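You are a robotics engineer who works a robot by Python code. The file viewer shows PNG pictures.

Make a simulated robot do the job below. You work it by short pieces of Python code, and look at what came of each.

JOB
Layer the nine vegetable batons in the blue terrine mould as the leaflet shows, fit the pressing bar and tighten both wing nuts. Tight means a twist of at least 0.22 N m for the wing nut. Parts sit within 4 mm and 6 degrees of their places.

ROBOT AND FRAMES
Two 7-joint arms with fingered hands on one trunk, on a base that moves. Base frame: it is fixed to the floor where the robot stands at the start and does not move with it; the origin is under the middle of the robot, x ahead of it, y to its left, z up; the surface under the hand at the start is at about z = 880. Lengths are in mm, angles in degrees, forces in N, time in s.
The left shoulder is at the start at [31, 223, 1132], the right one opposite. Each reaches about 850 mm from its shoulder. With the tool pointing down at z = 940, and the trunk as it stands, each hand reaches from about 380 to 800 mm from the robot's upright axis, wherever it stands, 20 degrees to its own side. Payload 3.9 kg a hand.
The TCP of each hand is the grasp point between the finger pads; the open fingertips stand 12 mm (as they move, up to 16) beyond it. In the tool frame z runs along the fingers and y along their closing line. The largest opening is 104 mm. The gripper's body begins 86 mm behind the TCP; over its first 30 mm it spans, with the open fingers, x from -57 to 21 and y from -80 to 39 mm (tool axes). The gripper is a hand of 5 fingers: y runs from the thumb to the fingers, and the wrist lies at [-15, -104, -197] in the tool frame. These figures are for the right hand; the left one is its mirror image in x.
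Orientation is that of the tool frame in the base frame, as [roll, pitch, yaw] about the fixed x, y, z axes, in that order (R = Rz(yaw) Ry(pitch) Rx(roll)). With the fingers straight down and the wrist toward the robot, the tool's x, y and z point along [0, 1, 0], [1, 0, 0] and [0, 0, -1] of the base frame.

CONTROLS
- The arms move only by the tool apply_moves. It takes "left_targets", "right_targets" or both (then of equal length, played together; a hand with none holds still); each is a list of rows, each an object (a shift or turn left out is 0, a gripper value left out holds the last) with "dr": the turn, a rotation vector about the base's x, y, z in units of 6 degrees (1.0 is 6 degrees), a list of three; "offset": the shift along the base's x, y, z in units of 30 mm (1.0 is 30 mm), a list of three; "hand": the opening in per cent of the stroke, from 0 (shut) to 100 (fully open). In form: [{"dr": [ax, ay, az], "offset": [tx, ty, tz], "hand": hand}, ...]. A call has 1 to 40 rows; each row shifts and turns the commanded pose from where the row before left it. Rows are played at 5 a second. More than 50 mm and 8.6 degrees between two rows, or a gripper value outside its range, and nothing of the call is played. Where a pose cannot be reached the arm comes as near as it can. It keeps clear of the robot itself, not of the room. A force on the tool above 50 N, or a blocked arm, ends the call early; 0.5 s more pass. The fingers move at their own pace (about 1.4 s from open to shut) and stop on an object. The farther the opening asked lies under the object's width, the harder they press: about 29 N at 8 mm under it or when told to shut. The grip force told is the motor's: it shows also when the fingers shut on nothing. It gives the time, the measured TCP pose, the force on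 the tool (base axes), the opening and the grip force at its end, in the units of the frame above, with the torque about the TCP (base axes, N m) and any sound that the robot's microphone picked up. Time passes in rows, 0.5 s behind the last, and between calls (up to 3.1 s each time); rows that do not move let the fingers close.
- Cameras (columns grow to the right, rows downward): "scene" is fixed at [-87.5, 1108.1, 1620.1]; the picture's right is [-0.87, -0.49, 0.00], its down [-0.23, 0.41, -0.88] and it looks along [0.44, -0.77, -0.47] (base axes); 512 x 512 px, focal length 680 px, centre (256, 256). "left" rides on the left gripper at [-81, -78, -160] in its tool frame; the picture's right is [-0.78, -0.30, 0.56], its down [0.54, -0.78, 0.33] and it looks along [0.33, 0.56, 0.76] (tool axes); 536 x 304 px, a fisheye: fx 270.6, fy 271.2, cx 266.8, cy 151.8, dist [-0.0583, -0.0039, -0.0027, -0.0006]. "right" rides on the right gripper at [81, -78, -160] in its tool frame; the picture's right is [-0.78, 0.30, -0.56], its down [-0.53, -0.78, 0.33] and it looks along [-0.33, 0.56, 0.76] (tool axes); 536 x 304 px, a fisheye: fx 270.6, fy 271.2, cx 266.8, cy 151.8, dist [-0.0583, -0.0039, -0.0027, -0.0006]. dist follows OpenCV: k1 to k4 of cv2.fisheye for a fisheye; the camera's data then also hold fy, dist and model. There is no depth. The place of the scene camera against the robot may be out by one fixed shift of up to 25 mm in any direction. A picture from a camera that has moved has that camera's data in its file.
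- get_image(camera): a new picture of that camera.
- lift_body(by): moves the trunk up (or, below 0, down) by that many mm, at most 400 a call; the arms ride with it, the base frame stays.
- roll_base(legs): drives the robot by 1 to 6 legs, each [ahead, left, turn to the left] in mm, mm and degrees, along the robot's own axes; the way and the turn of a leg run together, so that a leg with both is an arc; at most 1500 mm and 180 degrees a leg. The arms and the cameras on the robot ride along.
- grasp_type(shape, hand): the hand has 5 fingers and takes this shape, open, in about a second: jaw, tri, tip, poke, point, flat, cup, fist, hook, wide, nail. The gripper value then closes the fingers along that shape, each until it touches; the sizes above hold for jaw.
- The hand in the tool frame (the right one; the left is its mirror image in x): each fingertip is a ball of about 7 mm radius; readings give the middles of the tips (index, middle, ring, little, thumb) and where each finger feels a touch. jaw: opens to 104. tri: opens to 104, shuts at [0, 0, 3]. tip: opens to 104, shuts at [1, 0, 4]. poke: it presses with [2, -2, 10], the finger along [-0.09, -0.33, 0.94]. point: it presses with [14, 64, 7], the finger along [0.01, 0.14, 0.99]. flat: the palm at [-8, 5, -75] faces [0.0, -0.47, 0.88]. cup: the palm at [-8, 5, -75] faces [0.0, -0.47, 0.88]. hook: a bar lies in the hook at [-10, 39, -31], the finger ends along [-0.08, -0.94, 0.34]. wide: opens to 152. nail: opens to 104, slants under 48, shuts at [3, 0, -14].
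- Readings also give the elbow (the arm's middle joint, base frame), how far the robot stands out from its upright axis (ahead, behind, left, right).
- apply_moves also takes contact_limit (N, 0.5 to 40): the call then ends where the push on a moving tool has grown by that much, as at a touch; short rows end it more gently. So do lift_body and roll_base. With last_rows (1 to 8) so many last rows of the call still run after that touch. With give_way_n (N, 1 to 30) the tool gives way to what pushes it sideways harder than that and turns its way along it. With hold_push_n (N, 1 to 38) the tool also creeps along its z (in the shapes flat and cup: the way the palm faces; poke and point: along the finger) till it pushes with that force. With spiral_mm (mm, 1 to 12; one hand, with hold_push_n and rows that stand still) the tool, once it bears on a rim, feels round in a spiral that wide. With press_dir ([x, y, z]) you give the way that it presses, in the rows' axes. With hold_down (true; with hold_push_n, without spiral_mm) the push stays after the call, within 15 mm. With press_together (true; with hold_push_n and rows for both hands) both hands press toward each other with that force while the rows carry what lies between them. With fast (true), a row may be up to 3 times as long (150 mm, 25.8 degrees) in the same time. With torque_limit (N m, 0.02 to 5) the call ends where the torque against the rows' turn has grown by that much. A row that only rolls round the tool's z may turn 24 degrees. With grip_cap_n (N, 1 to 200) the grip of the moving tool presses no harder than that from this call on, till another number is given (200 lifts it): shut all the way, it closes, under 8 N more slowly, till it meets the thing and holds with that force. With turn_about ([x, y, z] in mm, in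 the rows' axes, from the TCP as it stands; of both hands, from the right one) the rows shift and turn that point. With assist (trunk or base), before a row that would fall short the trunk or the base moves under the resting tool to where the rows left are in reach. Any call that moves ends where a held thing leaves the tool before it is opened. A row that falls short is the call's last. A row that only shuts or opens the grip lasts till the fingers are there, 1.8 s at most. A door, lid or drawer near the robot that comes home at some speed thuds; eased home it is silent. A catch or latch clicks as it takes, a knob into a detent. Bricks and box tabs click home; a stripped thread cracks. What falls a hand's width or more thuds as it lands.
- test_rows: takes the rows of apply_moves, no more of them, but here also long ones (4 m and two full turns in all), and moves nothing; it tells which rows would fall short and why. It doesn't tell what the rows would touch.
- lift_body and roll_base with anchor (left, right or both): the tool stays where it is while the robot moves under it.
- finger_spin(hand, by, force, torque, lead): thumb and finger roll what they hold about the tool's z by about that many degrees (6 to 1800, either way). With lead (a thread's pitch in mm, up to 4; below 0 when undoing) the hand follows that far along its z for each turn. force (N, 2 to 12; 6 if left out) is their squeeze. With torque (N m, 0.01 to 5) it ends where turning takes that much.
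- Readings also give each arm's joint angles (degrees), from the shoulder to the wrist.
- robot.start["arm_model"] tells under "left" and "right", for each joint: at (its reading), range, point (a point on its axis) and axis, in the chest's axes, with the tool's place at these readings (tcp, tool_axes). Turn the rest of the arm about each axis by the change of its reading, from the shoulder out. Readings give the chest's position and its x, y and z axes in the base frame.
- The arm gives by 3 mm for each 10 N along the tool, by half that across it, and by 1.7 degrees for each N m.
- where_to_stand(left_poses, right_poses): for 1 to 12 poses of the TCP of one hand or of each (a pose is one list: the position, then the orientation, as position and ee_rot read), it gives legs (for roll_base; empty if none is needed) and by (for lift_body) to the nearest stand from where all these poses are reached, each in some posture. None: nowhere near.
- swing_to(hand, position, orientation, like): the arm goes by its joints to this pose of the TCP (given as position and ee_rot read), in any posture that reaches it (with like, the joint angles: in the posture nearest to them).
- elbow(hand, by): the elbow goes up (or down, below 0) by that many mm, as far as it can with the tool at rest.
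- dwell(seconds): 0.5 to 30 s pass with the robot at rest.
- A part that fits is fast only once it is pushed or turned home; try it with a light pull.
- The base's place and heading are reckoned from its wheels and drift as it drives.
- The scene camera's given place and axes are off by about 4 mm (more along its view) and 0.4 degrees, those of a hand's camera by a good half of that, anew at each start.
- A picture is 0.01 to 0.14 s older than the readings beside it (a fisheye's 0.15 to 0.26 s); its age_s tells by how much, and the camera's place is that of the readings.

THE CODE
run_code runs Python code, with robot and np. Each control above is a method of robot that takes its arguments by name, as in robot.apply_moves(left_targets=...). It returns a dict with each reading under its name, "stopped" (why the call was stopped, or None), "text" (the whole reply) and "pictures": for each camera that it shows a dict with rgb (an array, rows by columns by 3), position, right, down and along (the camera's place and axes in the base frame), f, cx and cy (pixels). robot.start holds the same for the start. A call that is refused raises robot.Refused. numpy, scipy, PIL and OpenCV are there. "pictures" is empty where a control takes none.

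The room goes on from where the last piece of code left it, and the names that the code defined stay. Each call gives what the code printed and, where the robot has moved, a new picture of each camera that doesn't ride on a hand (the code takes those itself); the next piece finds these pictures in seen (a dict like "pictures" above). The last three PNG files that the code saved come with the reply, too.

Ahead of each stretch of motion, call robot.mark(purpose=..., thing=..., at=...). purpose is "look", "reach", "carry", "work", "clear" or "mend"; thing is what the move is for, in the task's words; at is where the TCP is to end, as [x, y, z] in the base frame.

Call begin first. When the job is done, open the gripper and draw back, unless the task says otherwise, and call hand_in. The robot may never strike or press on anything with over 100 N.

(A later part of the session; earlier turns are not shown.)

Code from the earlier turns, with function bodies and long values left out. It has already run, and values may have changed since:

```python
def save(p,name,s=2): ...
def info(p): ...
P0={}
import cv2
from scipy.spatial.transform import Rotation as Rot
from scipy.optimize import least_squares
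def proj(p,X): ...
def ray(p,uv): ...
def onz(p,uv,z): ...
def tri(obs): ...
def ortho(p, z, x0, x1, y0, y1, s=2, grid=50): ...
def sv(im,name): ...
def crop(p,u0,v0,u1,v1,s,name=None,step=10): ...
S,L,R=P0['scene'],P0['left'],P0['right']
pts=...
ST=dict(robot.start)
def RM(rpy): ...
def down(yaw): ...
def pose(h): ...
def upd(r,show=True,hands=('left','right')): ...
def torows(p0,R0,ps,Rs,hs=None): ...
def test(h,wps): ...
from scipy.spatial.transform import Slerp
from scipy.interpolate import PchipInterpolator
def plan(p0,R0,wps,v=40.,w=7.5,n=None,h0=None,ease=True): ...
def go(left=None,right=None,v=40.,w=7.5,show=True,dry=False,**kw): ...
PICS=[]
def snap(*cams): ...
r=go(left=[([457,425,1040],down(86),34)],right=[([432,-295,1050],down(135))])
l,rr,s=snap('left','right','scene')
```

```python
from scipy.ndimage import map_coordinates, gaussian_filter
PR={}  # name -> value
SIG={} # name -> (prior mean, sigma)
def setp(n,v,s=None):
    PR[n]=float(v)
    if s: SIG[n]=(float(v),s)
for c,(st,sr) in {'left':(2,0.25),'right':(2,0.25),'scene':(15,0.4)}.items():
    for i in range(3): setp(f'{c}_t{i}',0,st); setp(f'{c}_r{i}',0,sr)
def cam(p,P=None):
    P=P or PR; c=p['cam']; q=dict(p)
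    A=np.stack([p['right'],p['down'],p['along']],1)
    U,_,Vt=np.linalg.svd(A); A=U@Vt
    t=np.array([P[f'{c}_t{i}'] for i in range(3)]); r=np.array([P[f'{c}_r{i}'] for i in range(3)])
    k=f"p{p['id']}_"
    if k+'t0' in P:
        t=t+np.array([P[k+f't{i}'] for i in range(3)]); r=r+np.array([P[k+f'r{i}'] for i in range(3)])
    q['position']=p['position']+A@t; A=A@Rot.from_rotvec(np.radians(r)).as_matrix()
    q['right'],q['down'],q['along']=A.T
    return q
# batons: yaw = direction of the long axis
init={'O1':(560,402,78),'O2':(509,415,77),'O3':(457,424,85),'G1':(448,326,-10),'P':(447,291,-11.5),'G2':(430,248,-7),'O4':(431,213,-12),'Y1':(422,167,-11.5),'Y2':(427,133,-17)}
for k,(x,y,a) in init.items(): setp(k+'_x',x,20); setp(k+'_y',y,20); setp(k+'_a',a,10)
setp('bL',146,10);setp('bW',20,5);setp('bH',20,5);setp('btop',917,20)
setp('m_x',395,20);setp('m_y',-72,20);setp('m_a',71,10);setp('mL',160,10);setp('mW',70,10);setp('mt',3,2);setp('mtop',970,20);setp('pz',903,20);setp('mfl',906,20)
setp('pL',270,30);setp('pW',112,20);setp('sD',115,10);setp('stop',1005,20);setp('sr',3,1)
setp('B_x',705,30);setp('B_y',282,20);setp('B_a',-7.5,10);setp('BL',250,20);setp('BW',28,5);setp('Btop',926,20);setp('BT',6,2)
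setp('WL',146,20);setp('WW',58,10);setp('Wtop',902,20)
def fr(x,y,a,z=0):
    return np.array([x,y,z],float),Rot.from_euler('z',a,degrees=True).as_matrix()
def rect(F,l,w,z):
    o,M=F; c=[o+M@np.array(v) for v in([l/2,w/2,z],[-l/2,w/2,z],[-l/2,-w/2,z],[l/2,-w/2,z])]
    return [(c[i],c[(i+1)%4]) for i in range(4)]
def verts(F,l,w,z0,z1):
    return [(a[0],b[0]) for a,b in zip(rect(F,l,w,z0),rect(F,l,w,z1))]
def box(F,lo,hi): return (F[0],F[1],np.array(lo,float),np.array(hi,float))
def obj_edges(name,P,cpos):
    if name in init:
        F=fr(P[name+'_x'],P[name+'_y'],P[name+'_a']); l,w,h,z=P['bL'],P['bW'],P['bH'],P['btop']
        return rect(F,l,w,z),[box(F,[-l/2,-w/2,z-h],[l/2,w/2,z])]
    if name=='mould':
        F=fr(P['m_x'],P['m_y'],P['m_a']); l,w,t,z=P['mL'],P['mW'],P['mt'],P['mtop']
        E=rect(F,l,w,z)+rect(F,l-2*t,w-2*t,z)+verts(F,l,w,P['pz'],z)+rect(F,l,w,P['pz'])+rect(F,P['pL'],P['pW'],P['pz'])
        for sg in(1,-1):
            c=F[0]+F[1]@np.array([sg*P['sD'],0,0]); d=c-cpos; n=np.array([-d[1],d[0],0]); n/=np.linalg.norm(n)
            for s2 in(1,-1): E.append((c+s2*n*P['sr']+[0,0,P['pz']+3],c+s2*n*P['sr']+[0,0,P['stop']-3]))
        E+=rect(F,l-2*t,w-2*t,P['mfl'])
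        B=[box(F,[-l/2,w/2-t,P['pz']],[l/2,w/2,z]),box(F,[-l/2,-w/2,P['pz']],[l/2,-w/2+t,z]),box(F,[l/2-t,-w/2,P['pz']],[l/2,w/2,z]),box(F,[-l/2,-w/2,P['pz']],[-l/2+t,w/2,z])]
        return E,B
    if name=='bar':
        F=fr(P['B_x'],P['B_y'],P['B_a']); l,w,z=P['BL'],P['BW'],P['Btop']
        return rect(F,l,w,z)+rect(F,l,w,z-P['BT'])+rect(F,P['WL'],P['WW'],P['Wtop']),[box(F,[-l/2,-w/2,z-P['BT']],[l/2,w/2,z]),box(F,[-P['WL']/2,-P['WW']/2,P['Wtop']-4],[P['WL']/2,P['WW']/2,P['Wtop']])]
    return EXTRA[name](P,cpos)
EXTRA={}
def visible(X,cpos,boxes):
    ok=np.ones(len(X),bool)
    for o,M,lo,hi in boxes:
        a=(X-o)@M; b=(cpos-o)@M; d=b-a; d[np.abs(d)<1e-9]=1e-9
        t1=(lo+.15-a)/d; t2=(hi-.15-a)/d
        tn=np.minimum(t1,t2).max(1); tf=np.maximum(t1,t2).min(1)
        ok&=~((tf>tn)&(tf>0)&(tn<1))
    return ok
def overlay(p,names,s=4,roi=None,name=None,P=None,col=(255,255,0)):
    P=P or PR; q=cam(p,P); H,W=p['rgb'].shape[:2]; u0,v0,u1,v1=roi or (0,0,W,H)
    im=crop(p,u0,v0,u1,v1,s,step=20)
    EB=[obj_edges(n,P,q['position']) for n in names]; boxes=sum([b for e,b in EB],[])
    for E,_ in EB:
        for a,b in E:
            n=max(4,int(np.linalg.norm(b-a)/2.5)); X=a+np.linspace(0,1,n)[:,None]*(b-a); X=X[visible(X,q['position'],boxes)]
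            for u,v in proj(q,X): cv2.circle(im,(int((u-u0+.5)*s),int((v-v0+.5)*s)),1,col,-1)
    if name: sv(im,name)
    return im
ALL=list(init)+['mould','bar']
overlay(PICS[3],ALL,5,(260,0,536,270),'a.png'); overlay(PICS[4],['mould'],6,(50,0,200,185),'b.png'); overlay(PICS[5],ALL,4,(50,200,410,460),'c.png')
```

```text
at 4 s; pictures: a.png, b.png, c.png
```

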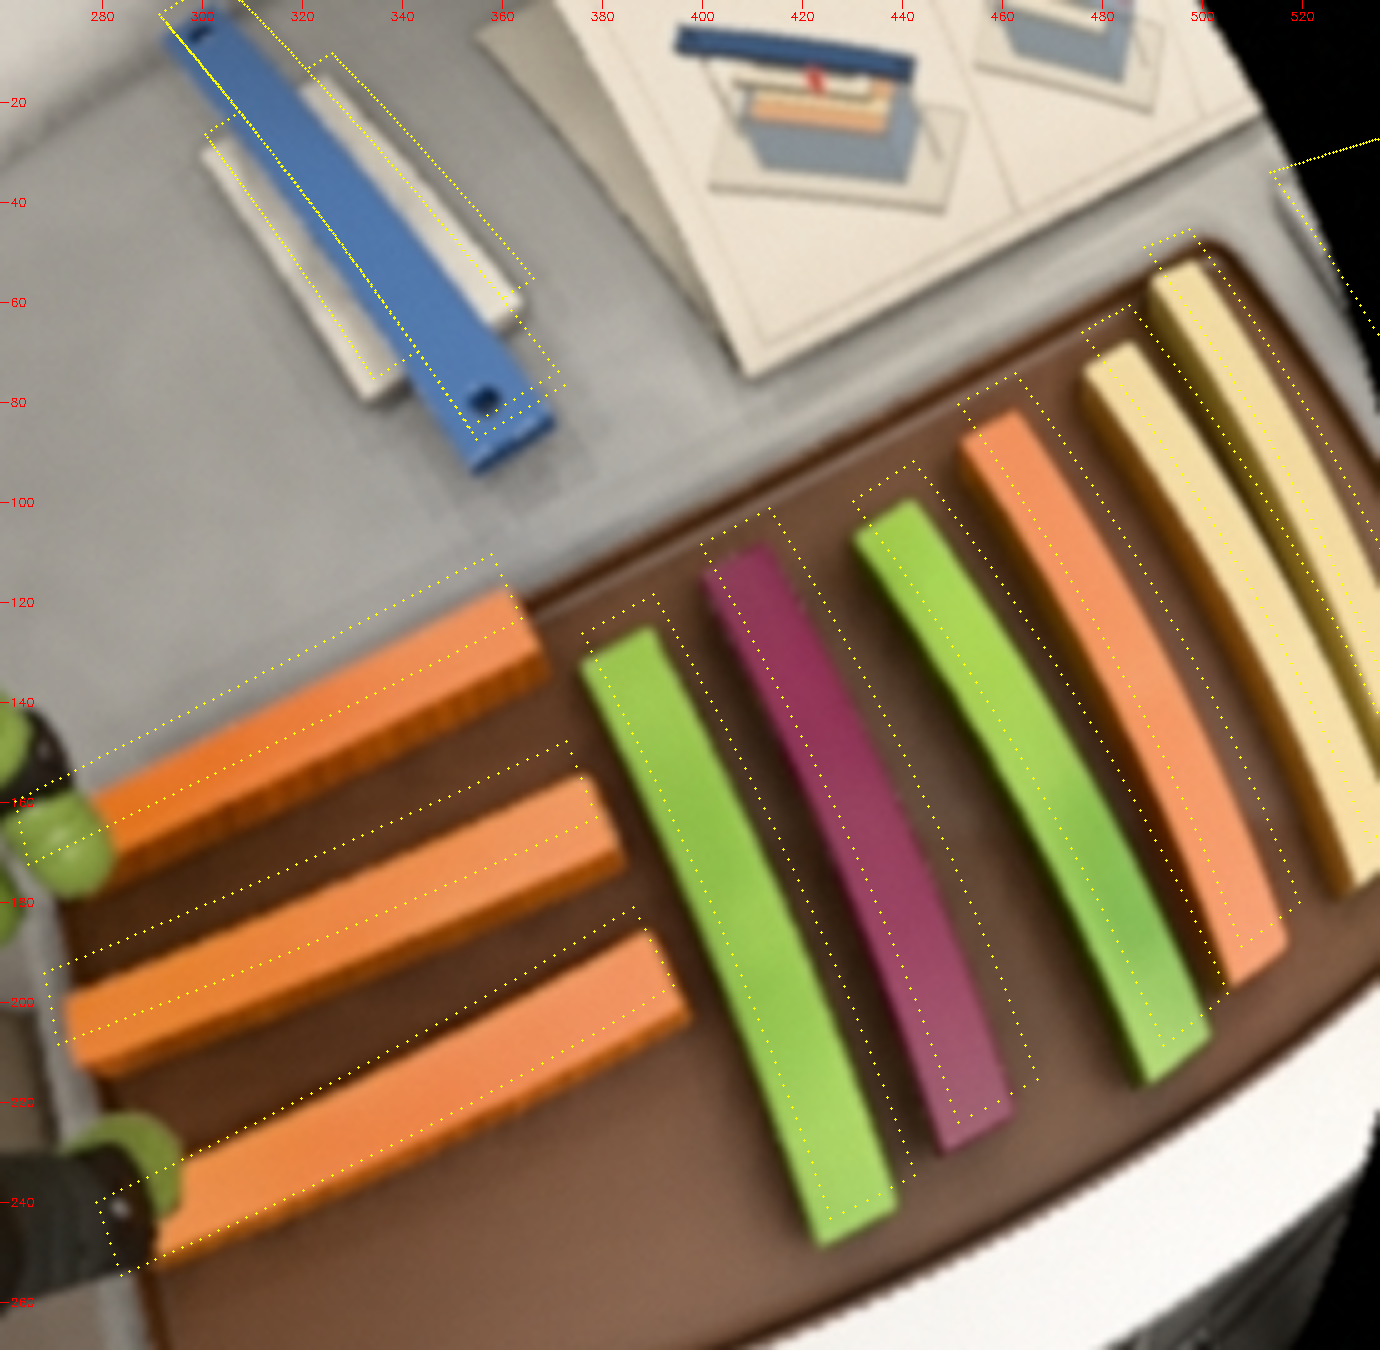

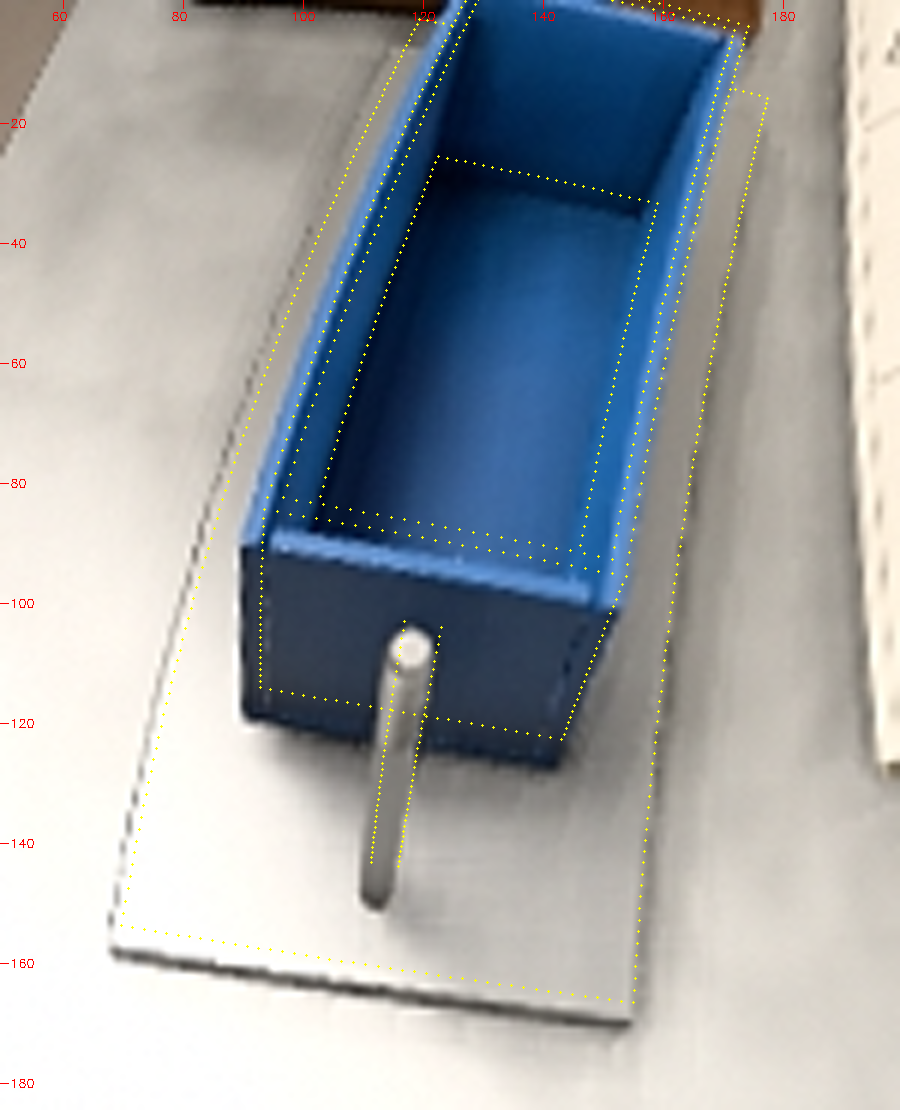

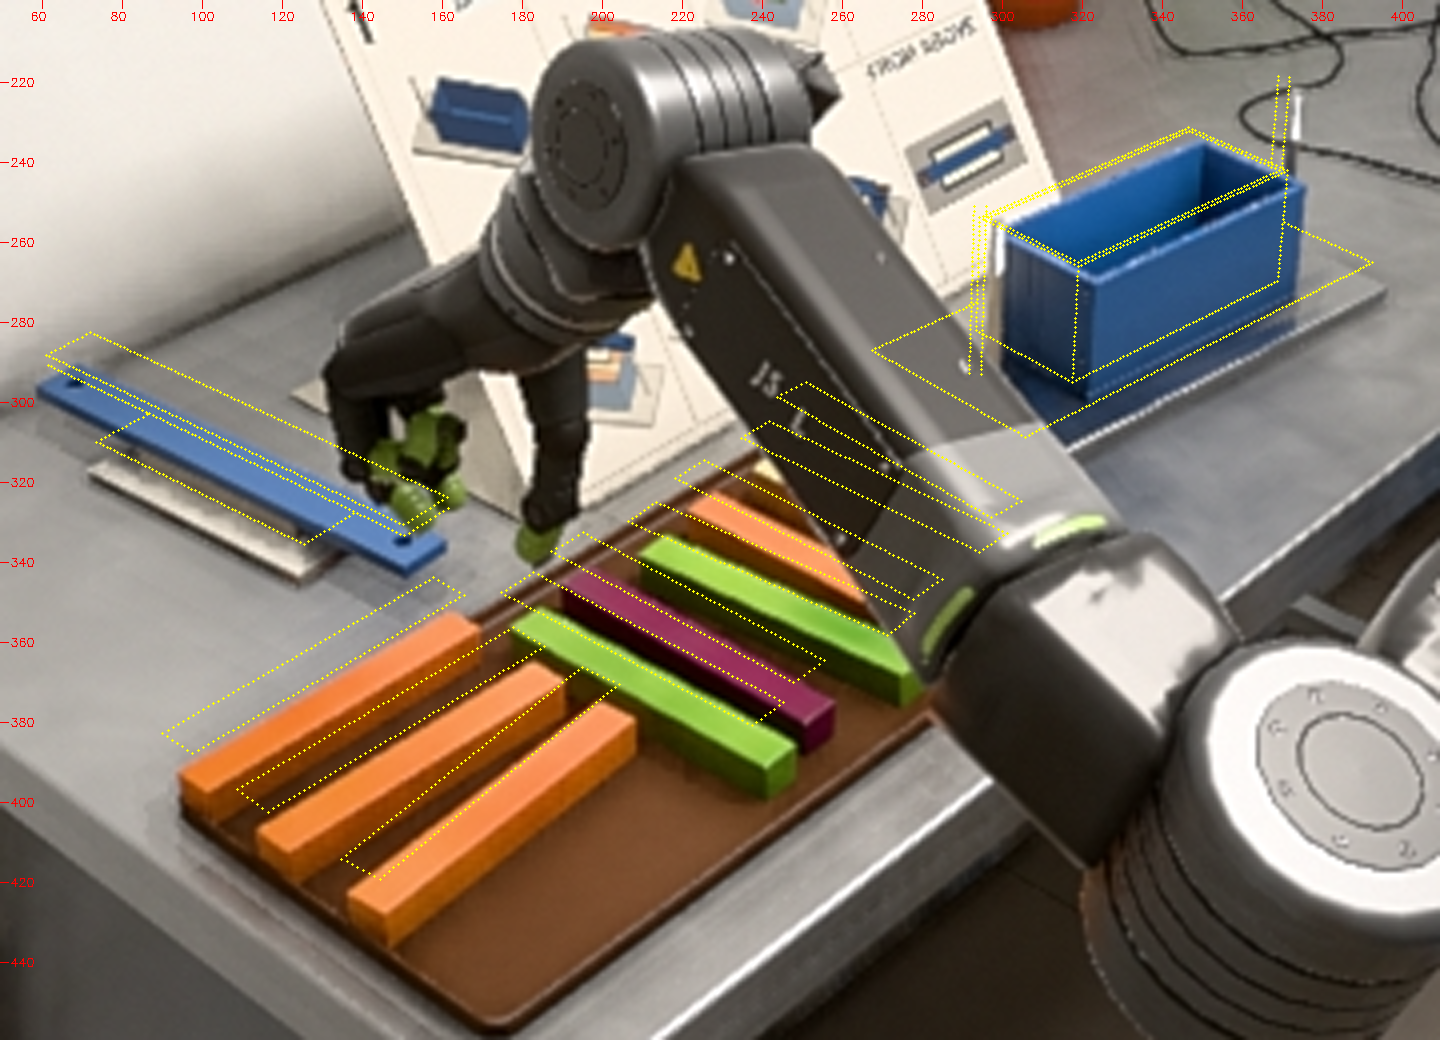

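```python
def cu(X,Y,u0,v0,s): return (u0+X/s-.5,v0+Y/s-.5)
OBS=[]
def bc(n,a,b): return lambda P:(lambda F:F[0]+F[1]@np.array([a*P['bL']/2,b*P['bW']/2,P['btop']]))(fr(P[n+'_x'],P[n+'_y'],P[n+'_a']))
def mc(a,b,l='mL',w='mW',z='mtop'): return lambda P:(lambda F:F[0]+F[1]@np.array([a*P[l]/2,b*P[w]/2,P[z]]))(fr(P['m_x'],P['m_y'],P['m_a']))
def sc(a,z): return lambda P:(lambda F:F[0]+F[1]@np.array([a*P['sD'],0,P[z]]))(fr(P['m_x'],P['m_y'],P['m_a']))
def hc(a): return lambda P:(lambda F:F[0]+F[1]@np.array([a*P['sD'],0,P['Btop']]))(fr(P['B_x'],P['B_y'],P['B_a']))
K={'fl':(1,1),'fr':(1,-1),'nl':(-1,1),'nr':(-1,-1),'--':(-1,-1),'-+':(-1,1),'+-':(1,-1),'++':(1,1)}
def addb(pid,d,f=lambda *x:x):
    for n,cs in d.items():
        for k,uv in cs.items(): OBS.append((pid,bc(n,*K[k]),f(*uv)))
addb(3,{'G1':{'fl':(580,663),'fr':(652,627),'nl':(819,1247),'nr':(897,1208)},'P':{'fl':(701,573),'fr':(766,543),'nl':(945,1153),'nr':(1014,1112)},'G2':{'fl':(853,535),'fr':(913,499),'nl':(1146,1085),'nr':(1211,1036)},'O4':{'fl':(960,441),'fr':(1017,408),'nl':(1234,987),'nr':(1288,942)},'Y1':{'fl':(1083,372),'fr':(1131,341),'nl':(1352,892)},'Y2':{'fl':(1151,282),'fr':(1195,258)},'O1':{'--':(506,588),'-+':(530,636)},'O2':{'--':(584,773),'-+':(611,828),'+-':(63,999),'++':(75,1052)},'O3':{'--':(645,930),'-+':(678,994)}},lambda x,y:cu(x,y,260,0,5))
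addb(1,{'G1':{'fl':(351.8,218.5),'fr':(363,214.5),'nl':(369.8,300),'nr':(381.3,296)},'P':{'fl':(371.5,207.5),'fr':(382,204.3),'nl':(388,291),'nr':(399,288)},'G2':{'fl':(394.3,205.6),'fr':(405.3,200.7),'nl':(418.5,288),'nr':(429.7,283)},'O4':{'fl':(414.8,192.3),'fr':(426,187.8),'nl':(434.2,277.8),'nr':(445.3,273.3)},'O1':{'--':(343.8,204.3),'-+':(347,215.5),'+-':(273,225.5),'++':(275.3,236)},'O2':{'--':(350.5,234),'-+':(352.8,245.2)},'O3':{'--':(355,256.5),'-+':(357.8,268)},'Y1':{'fl':(439,181.8),'fr':(449.3,177.2),'nl':(459.8,267.4),'nr':(470.2,262.3)},'Y2':{'fl':(457,165.3),'fr':(466.7,162),'nl':(472.4,252.8),'nr':(482.7,248.8)}})
addb(2,{'Y2':{'fl':(87.5,131.3),'fr':(92.8,138.8),'nl':(32.8,180.5),'nr':(39,190)},'Y1':{'fl':(70.3,120.6),'fr':(76,127.8),'nl':(21,174.8),'nr':(26.5,183)},'O4':{'fl':(58.3,105),'nl':(10,157.3)},'G2':{'fl':(46,94.5)},'G1':{'fl':(33.2,71)}})
addb(0,{'O1':{'+-':(327,738),'++':(372,769),'--':(738,495),'-+':(781,520)},'O2':{'+-':(446,828),'++':(494,861),'--':(862,571),'-+':(907,601)},'O3':{'+-':(582,917),'++':(638,950),'--':(962,630),'-+':(1014,659)},'G1':{'fl':(824,521),'fr':(868,489),'nl':(1210,730),'nr':(1254,699)},'P':{'fl':(901,456),'fr':(946,431),'nl':(1268,667),'nr':(1312,635)},'G2':{'fl':(1017,411),'fr':(1060,381)}},lambda x,y:cu(x,y,40,270,6))
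c4=lambda x,y:cu(x,y,50,0,6)
OBS+=[(2,mc(1,-1),(133.3,182.3)),(2,mc(1,1),(101.3,212)),(2,mc(-1,-1),(203.5,258)),(2,mc(-1,1),(175.3,289.8)),
(0,mc(1,-1),(301,257.3)),(0,mc(1,1),(323.3,269.3)),(0,mc(-1,-1),(350,234.5)),(0,mc(-1,1),(375.8,246.3)),
(4,mc(-1,1),c4(241,546)),(4,mc(-1,-1),c4(619,611)),(4,mc(1,-1),c4(741,34)),(4,mc(-1,1,z='pz'),c4(243,720)),(4,mc(-1,-1,z='pz'),c4(559,769)),
(4,mc(-1,1,'pL','pW','pz'),c4(110,947)),(4,mc(-1,-1,'pL','pW','pz'),c4(632,1018)),(4,sc(-1,'stop'),c4(411,648)),(4,sc(-1,'pz'),c4(376,900)),
(2,mc(1,1,'pL','pW','pz'),(76.3,201)),(2,mc(1,-1,'pL','pW','pz'),(121,162)),(2,mc(-1,-1,'pL','pW','pz'),(216,266.5)),(1,mc(1,1,'pL','pW','pz'),(505.8,207.8)),
(2,sc(1,'pz'),(104.7,189.5)),(2,sc(1,'stop'),(104.5,175)),(2,sc(-1,'pz'),(190.5,282.3)),(2,sc(-1,'stop'),(210,289)),(1,sc(1,'pz'),(508,171.5)),(1,sc(1,'stop'),(524,150)),(0,sc(1,'stop'),(299,254.7)),(0,sc(-1,'stop'),(373.7,222)),
(3,hc(-1),cu(484,399,260,0,5)),(3,hc(1),cu(201,34,260,0,5)),(1,hc(-1),(345.7,174.2)),(2,hc(-1),(61,50.6)),(0,hc(-1),(150,334.6)),(0,hc(1),(68.3,295.2))]
def picnoise(p,st=0.4,sr=0.08):
    for i in range(3): setp(f"p{p['id']}_t{i}",0,st); setp(f"p{p['id']}_r{i}",0,sr)
for i in (1,2,3,4): picnoise(PICS[i])
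def solve(resf,free,show=True):
    x0=np.array([PR[k] for k in free])
    def f(x):
        P=dict(PR); P.update(zip(free,x))
        return np.r_[resf(P),[(P[k]-SIG[k][0])/SIG[k][1] for k in free if k in SIG]]
    s=least_squares(f,x0,x_scale='jac',max_nfev=25)
    PR.update(zip(free,map(float,s.x)))
    sd=np.sqrt(np.diag(np.linalg.pinv(s.jac.T@s.jac)))
    if show: print('rms',np.sqrt(np.mean(resf(PR)**2)).round(3),' '.join(f'{k}={v:.2f}±{d:.2f}' for k,v,d in zip(free,s.x,sd) if not(k[0]=='p' and k[1].isdigit())))
    return s
def ptres(P):
    C={i:cam(PICS[i],P) for i in set(o[0] for o in OBS)}
    return np.concatenate([(proj(C[i],f(P))-uv)/0.5 for i,f,uv in OBS])
s=solve(ptres,[k for k in PR if k not in('bH','mt','mfl','sr','BL','BW','BT','WL','WW','Wtop')])
PR['mfl']=PR['pz']+3; PR['Wtop']=PR['Btop']-24
overlay(PICS[3],ALL,5,(260,0,536,270),'a.png'); overlay(PICS[4],['mould'],6,(50,0,200,185),'b.png'); overlay(PICS[5],ALL,4,(50,200,410,460),'c.png')
```

```text
rms 0.98 left_t0=-0.30±1.48 left_r0=-0.18±0.14 left_t1=-0.81±1.55 left_r1=-0.20±0.14 left_t2=1.33±1.42 left_r2=-0.24±0.14 right_t0=2.60±1.33 right_r0=-0.55±0.14 right_t1=1.24±1.35 right_r1=-0.02±0.14 right_t2=0.21±1.52 right_r2=-0.05±0.14 scene_t0=-12.23±4.05 scene_r0=-0.39±0.17 scene_t1=-12.90±4.15 scene_r1=0.18±0.16 scene_t2=-9.98±4.38 scene_r2=-0.34±0.13 O1_x=561.58±1.60 O1_y=406.15±1.72 O1_a=78.46±0.29 O2_x=509.28±1.56 O2_y=417.56±1.75 O2_a=77.46±0.25 O3_x=461.09±1.60 O3_y=426.53±1.75 O3_a=82.85±0.34 G1_x=449.32±1.45 G1_y=331.10±1.56 G1_a=-9.94±0.22 P_x=448.75±1.41 P_y=295.25±1.50 P_a=-11.86±0.22 G2_x=430.18±1.39 G2_y=251.41±1.44 G2_a=-7.38±0.24 O4_x=430.66±1.37 O4_y=214.93±1.41 O4_a=-11.77±0.25 Y1_x=421.62±1.35 Y1_y=169.56±1.38 Y1_a=-12.03±0.26 Y2_x=427.19±1.33 Y2_y=132.47±1.35 Y2_a=-17.26±0.28 bL=150.37±0.49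 bW=19.53±0.18 btop=902.70±1.82 m_x=394.86±1.17 m_y=-77.29±1.13 m_a=71.05±0.17 mL=163.48±0.67 mW=73.36±0.53 mtop=964.32±1.76 pz=892.03±2.07 pL=268.79±1.07 pW=118.12±0.84 sD=115.05±0.40 stop=997.13±1.77 B_x=717.27±1.66 B_y=289.06±1.65 B_a=-6.97±0.28 Btop=907.74±2.05
at 4 s; pictures: a.png, b.png, c.png
```

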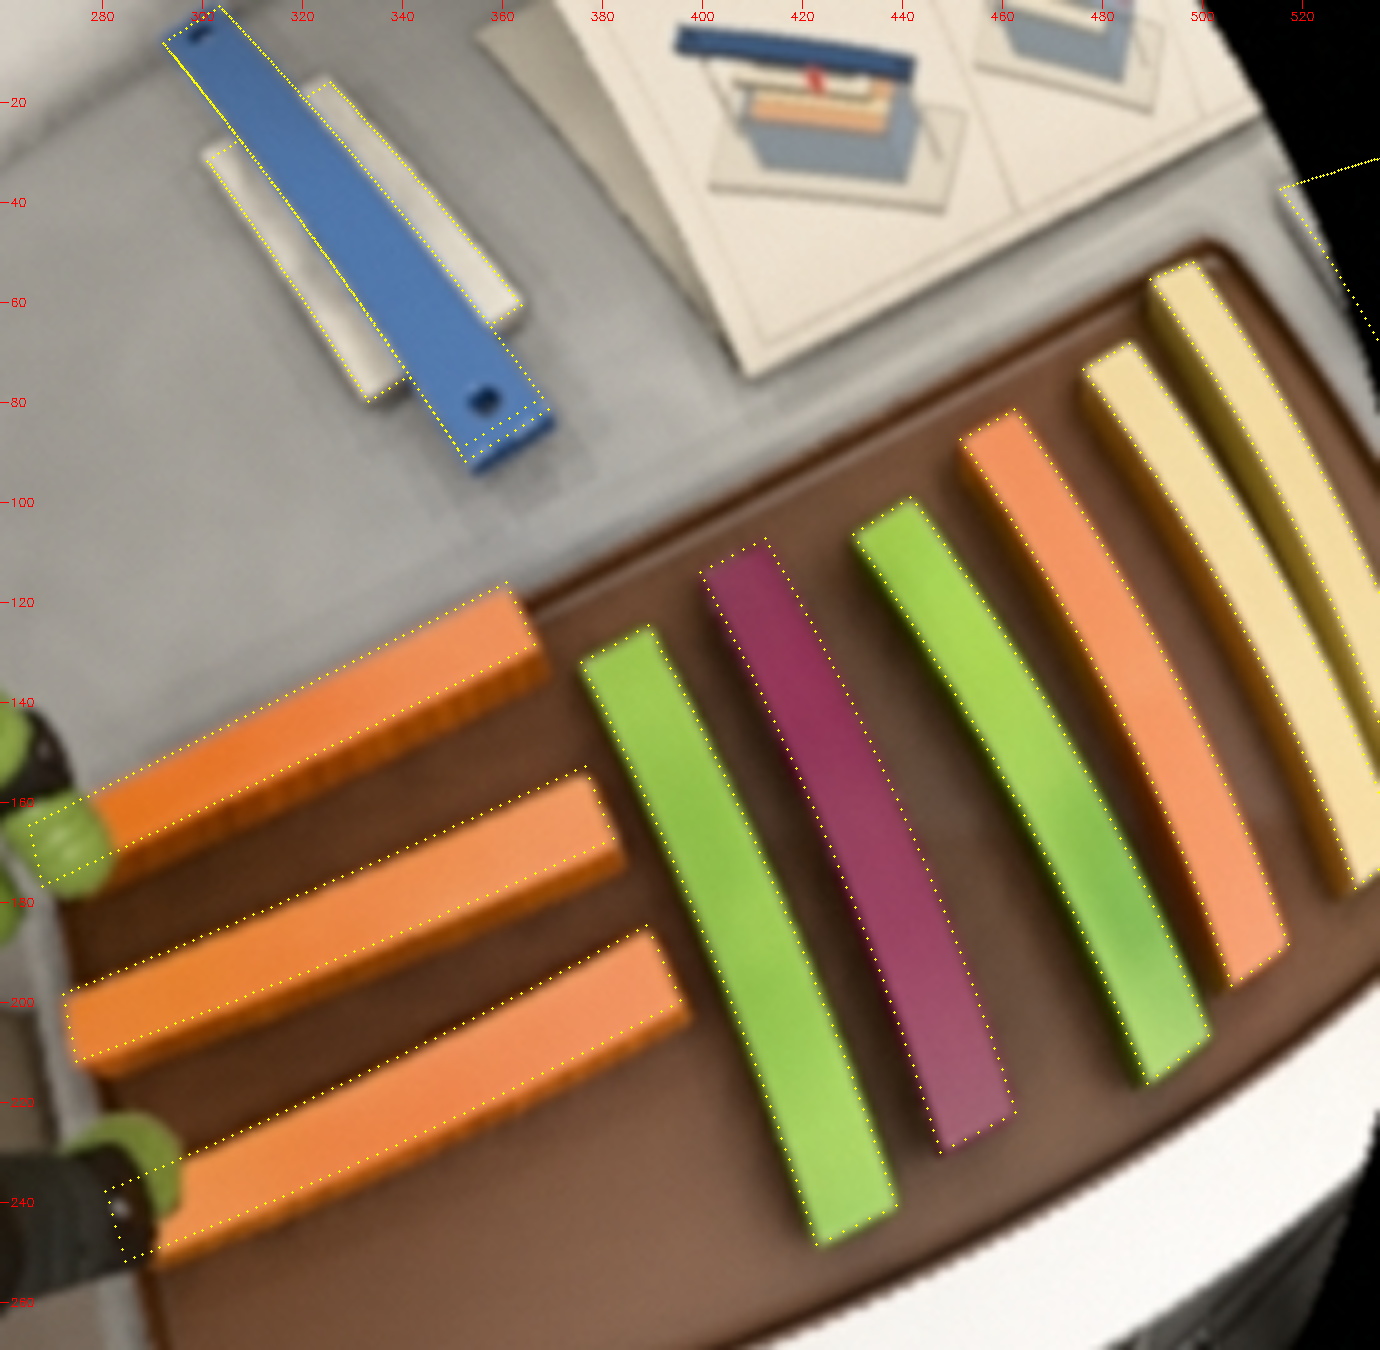

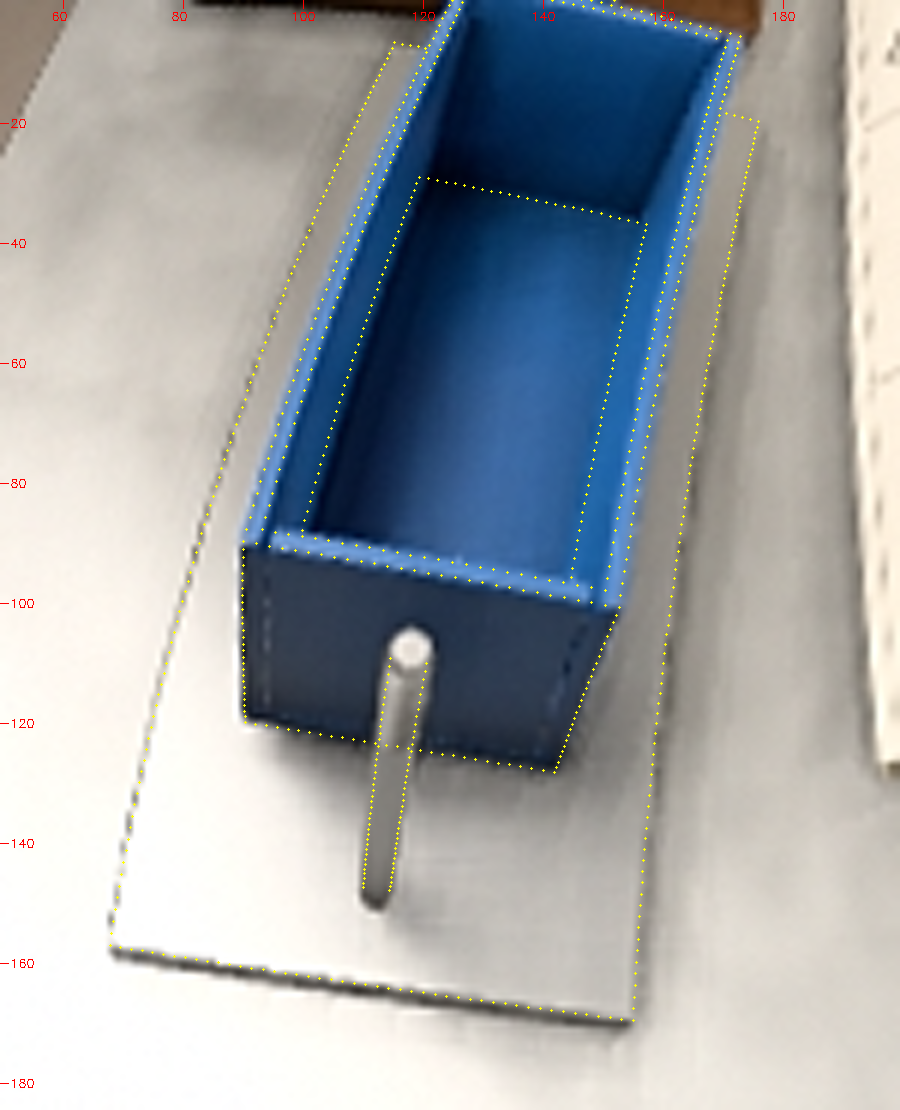

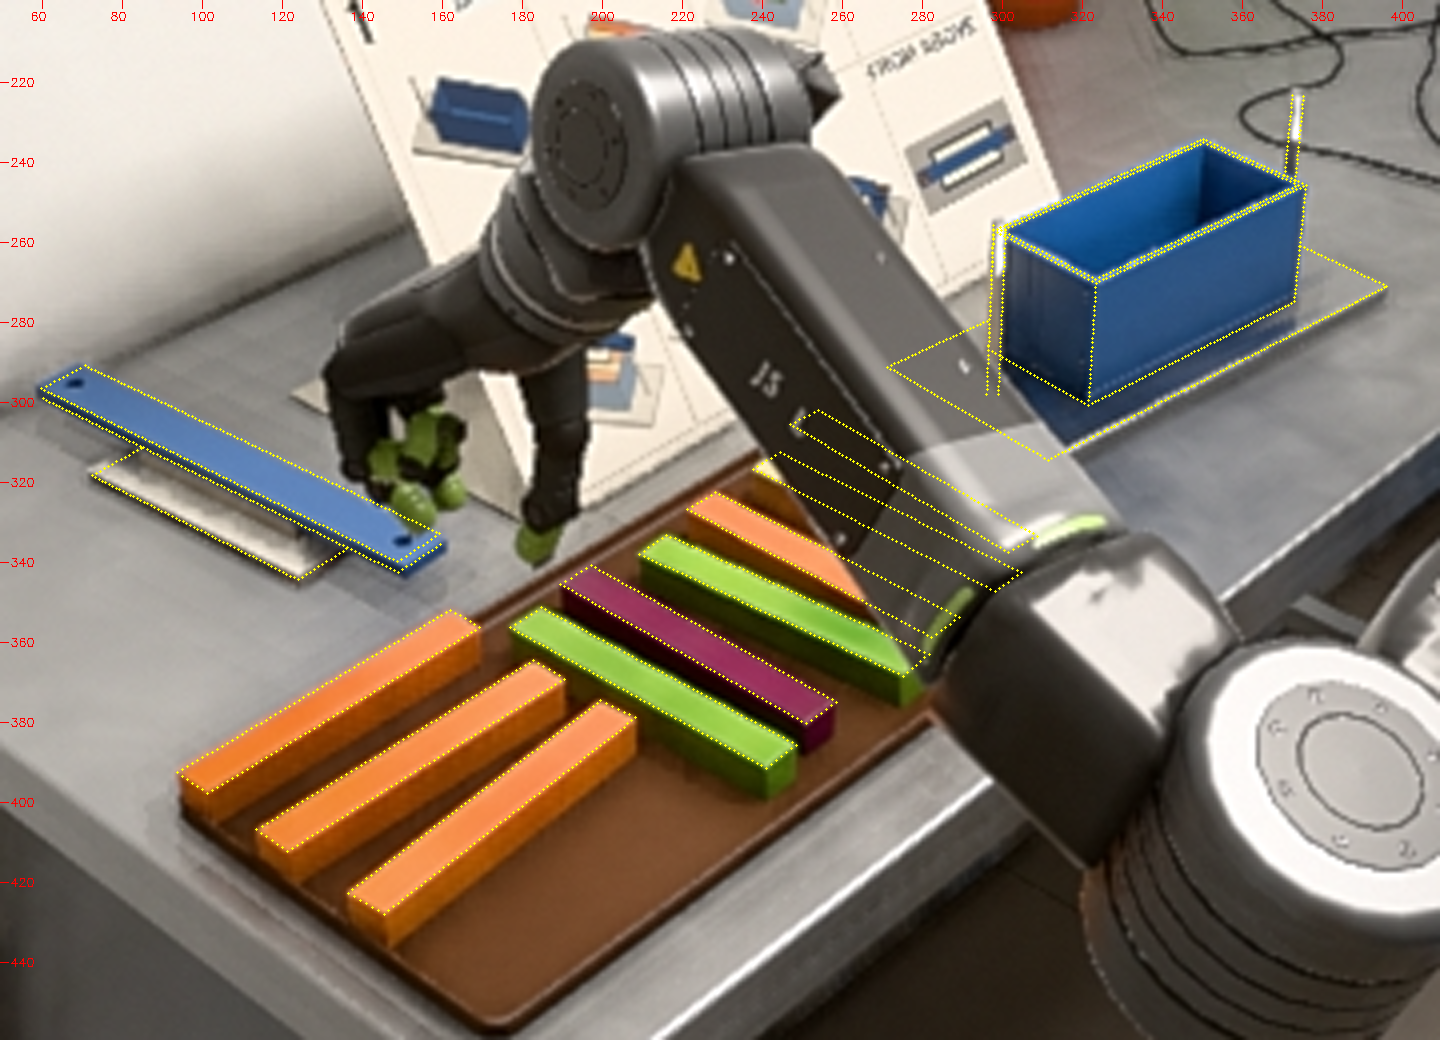

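```python
def handmask(p):
    # dark hand and green tips, dilated
    im=p['rgb'].astype(int); H,W=im.shape[:2]
    m=np.zeros((H,W),np.uint8)
    if 'maskpoly' in p:
        for poly in p['maskpoly']: cv2.fillPoly(m,[np.array(poly,np.int32)],1)
    if p['cam']!='scene':
        yy,xx=np.mgrid[:H,:W]; m[np.hypot(xx-p['cx'],yy-p['cy'])>264]=1
    m[:2]=1;m[-2:]=1;m[:,:2]=1;m[:,-2:]=1
    return m>0
def find_edges(p,names,occl=(),rng=2.0,step=5.,thr=6,P=None,sel=None):
    P=P or PR; q=cam(p,P); im=p['rgb'].astype(float); mk=handmask(p); H,W=mk.shape
    EB={n:obj_edges(n,P,q['position']) for n in list(names)+list(occl)}; boxes=sum([b for e,b in EB.values()],[])
    out={}
    for n in names:
        rec=[]
        for ei,(a,b) in enumerate(EB[n][0]):
            if sel and n in sel and ei not in sel[n]: continue
            Ln=np.linalg.norm(b-a); k=max(3,int(Ln/step)); mg=min(0.25,3/Ln); ts=np.linspace(mg,1-mg,k)
            X=a+ts[:,None]*(b-a); vis=visible(X,q['position'],boxes)
            uv=proj(q,X); tg=proj(q,X+(b-a)/Ln*0.5)-uv; tg/=np.linalg.norm(tg,axis=1)[:,None]+1e-9; nr=np.stack([-tg[:,1],tg[:,0]],1)
            ss=np.arange(-rng-.5,rng+.51,0.1)
            for t,v,u0,nn,tt in zip(ts,vis,uv,nr,tg):
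                if not v or not(2<u0[0]<W-3 and 2<u0[1]<H-3) or mk[int(round(u0[1])),int(round(u0[0]))]: continue
                pts=u0+ss[:,None,None]*nn+np.array([-1,0,1.])[None,:,None]*tt
                prof=np.stack([map_coordinates(im[...,c],[pts[...,1],pts[...,0]],order=1,mode='nearest').mean(1) for c in range(3)],1)
                g=np.linalg.norm(prof[10:]-prof[:-10],axis=1); g=gaussian_filter(g,2); s2=ss[5:-5]
                j=np.argmax(g*np.exp(-0.5*(s2/(1.5*rng))**2))
                while 0<j<len(g)-1 and max(g[j-1],g[j+1])>g[j]: j+=1 if g[j+1]>g[j-1] else -1
                if j==0 or j==len(g)-1 or g[j]<thr: continue
                rec.append((ei,t,*(u0+s2[j]*nn),*nn))
        if rec: out[n]=np.array(rec)
    return out
def edge_res(P,meas,sig=0.6):
    rs=[]
    for p,d in meas:
        q=cam(p,P)
        for n,rec in d.items():
            E=np.array(obj_edges(n,P,q['position'])[0]); e=E[rec[:,0].astype(int)]
            X=e[:,0]+rec[:,1:2]*(e[:,1]-e[:,0]); r=((proj(q,X)-rec[:,2:4])*rec[:,4:6]).sum(1)
            rs.append(np.sign(r)*np.sqrt(2*0.35**2*np.log1p(0.5*(r/0.35)**2))/sig)
    return np.concatenate(rs)
def efit(jobs,free,rngs=(2,1.2,1.0),extra=None,show=True,**kw):
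    for i,rg in enumerate(rngs):
        meas=[(j[0],find_edges(j[0],j[1],j[2] if len(j)>2 else (),rng=rg,**kw)) for j in jobs]
        f=(lambda P:edge_res(P,meas)) if extra is None else (lambda P:np.r_[edge_res(P,meas),extra(P)])
        solve(f,free,show and i==len(rngs)-1)
    return meas
PICS[1]['maskpoly']=[[(0,100),(270,100),(270,240),(302,250),(315,270),(315,304),(0,304)]]
PICS[3]['maskpoly']=[[(0,100),(255,100),(286,165),(284,183),(265,200),(265,218),(290,218),(299,232),(294,260),(260,304),(0,304)]]
PICS[2]['maskpoly']=[[(218,260),(260,130),(330,90),(536,90),(536,304),(218,304)],[(68,82),(115,0),(300,0),(300,155),(209,225)]]
PICS[0]['maskpoly']=[[(226,50),(290,50),(290,270),(512,255),(512,360),(228,360)]]
PICS[5]['maskpoly']=[[(125,280),(180,205),(262,205),(334,330),(440,380),(440,480),(330,480),(275,370),(205,270),(200,342),(130,342)]]
PR['mt']=4; PR['BL']=256; PR['mfl']=896
B9=list(init)
jobs=[(PICS[0],B9+['bar']),(PICS[5],['mould']),(PICS[1],ALL),(PICS[2],ALL),(PICS[3],B9+['bar']),(PICS[4],['mould'])]
import time; t0=time.time()
m=efit(jobs,[k for k in PR if k not in('bH','stop')],rngs=(1.5,1.0),extra=lambda P:ptres(P)*0.5)
print(time.time()-t0)
overlay(PICS[2],ALL,6,(0,90,235,304),'a.png'); overlay(PICS[4],['mould'],8,(50,0,200,175),'b.png'); overlay(PICS[1],ALL,5,(265,60,536,304),'c.png')
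```

```text
rms 0.356 left_t0=-1.51±1.28 left_r0=-0.26±0.11 left_t1=-1.57±1.20 left_r1=0.02±0.10 left_t2=1.29±1.10 left_r2=-0.16±0.11 right_t0=3.67±0.98 right_r0=-0.33±0.10 right_t1=2.68±0.99 right_r1=-0.19±0.09 right_t2=1.15±1.19 right_r2=-0.03±0.11 scene_t0=-13.34±3.26 scene_r0=-0.35±0.07 scene_t1=-12.27±1.86 scene_r1=0.27±0.13 scene_t2=-5.93±3.51 scene_r2=-0.36±0.07 O1_x=559.53±1.39 O1_y=405.50±1.38 O1_a=78.21±0.18 O2_x=507.19±1.39 O2_y=417.43±1.41 O2_a=77.21±0.17 O3_x=459.52±1.39 O3_y=426.12±1.42 O3_a=82.85±0.17 G1_x=448.46±1.28 G1_y=330.91±1.25 G1_a=-9.93±0.15 P_x=447.92±1.24 P_y=295.04±1.20 P_a=-11.75±0.18 G2_x=429.23±1.19 G2_y=251.27±1.15 G2_a=-7.27±0.16 O4_x=429.86±1.15 O4_y=215.03±1.11 O4_a=-11.84±0.16 Y1_x=420.94±1.11 Y1_y=168.92±1.07 Y1_a=-11.87±0.17 Y2_x=426.55±1.08 Y2_y=132.37±1.03 Y2_a=-17.36±0.18 bL=150.22±0.38 bW=20.20±0.07 btop=904.18±1.02 m_x=395.01±0.98 m_y=-77.83±0.93 m_a=71.15±0.12 mL=164.40±0.39 mW=74.48±0.22 mt=4.11±0.09 mtop=964.56±0.93 pz=893.18±1.03 mfl=889.79±1.27 pL=268.21±0.69 pW=117.41±0.33 sD=114.90±0.32 sr=3.79±0.09 B_x=715.62±1.41 B_y=288.39±1.23 B_a=-7.17±0.13 BL=259.64±0.96 BW=27.49±0.15 Btop=907.90±1.07 BT=6.79±0.27 WL=149.10±0.74 WW=58.95±0.26 Wtop=887.34±1.11
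111.9797248840332
at 4 s; pictures: a.png, b.png, c.png
```

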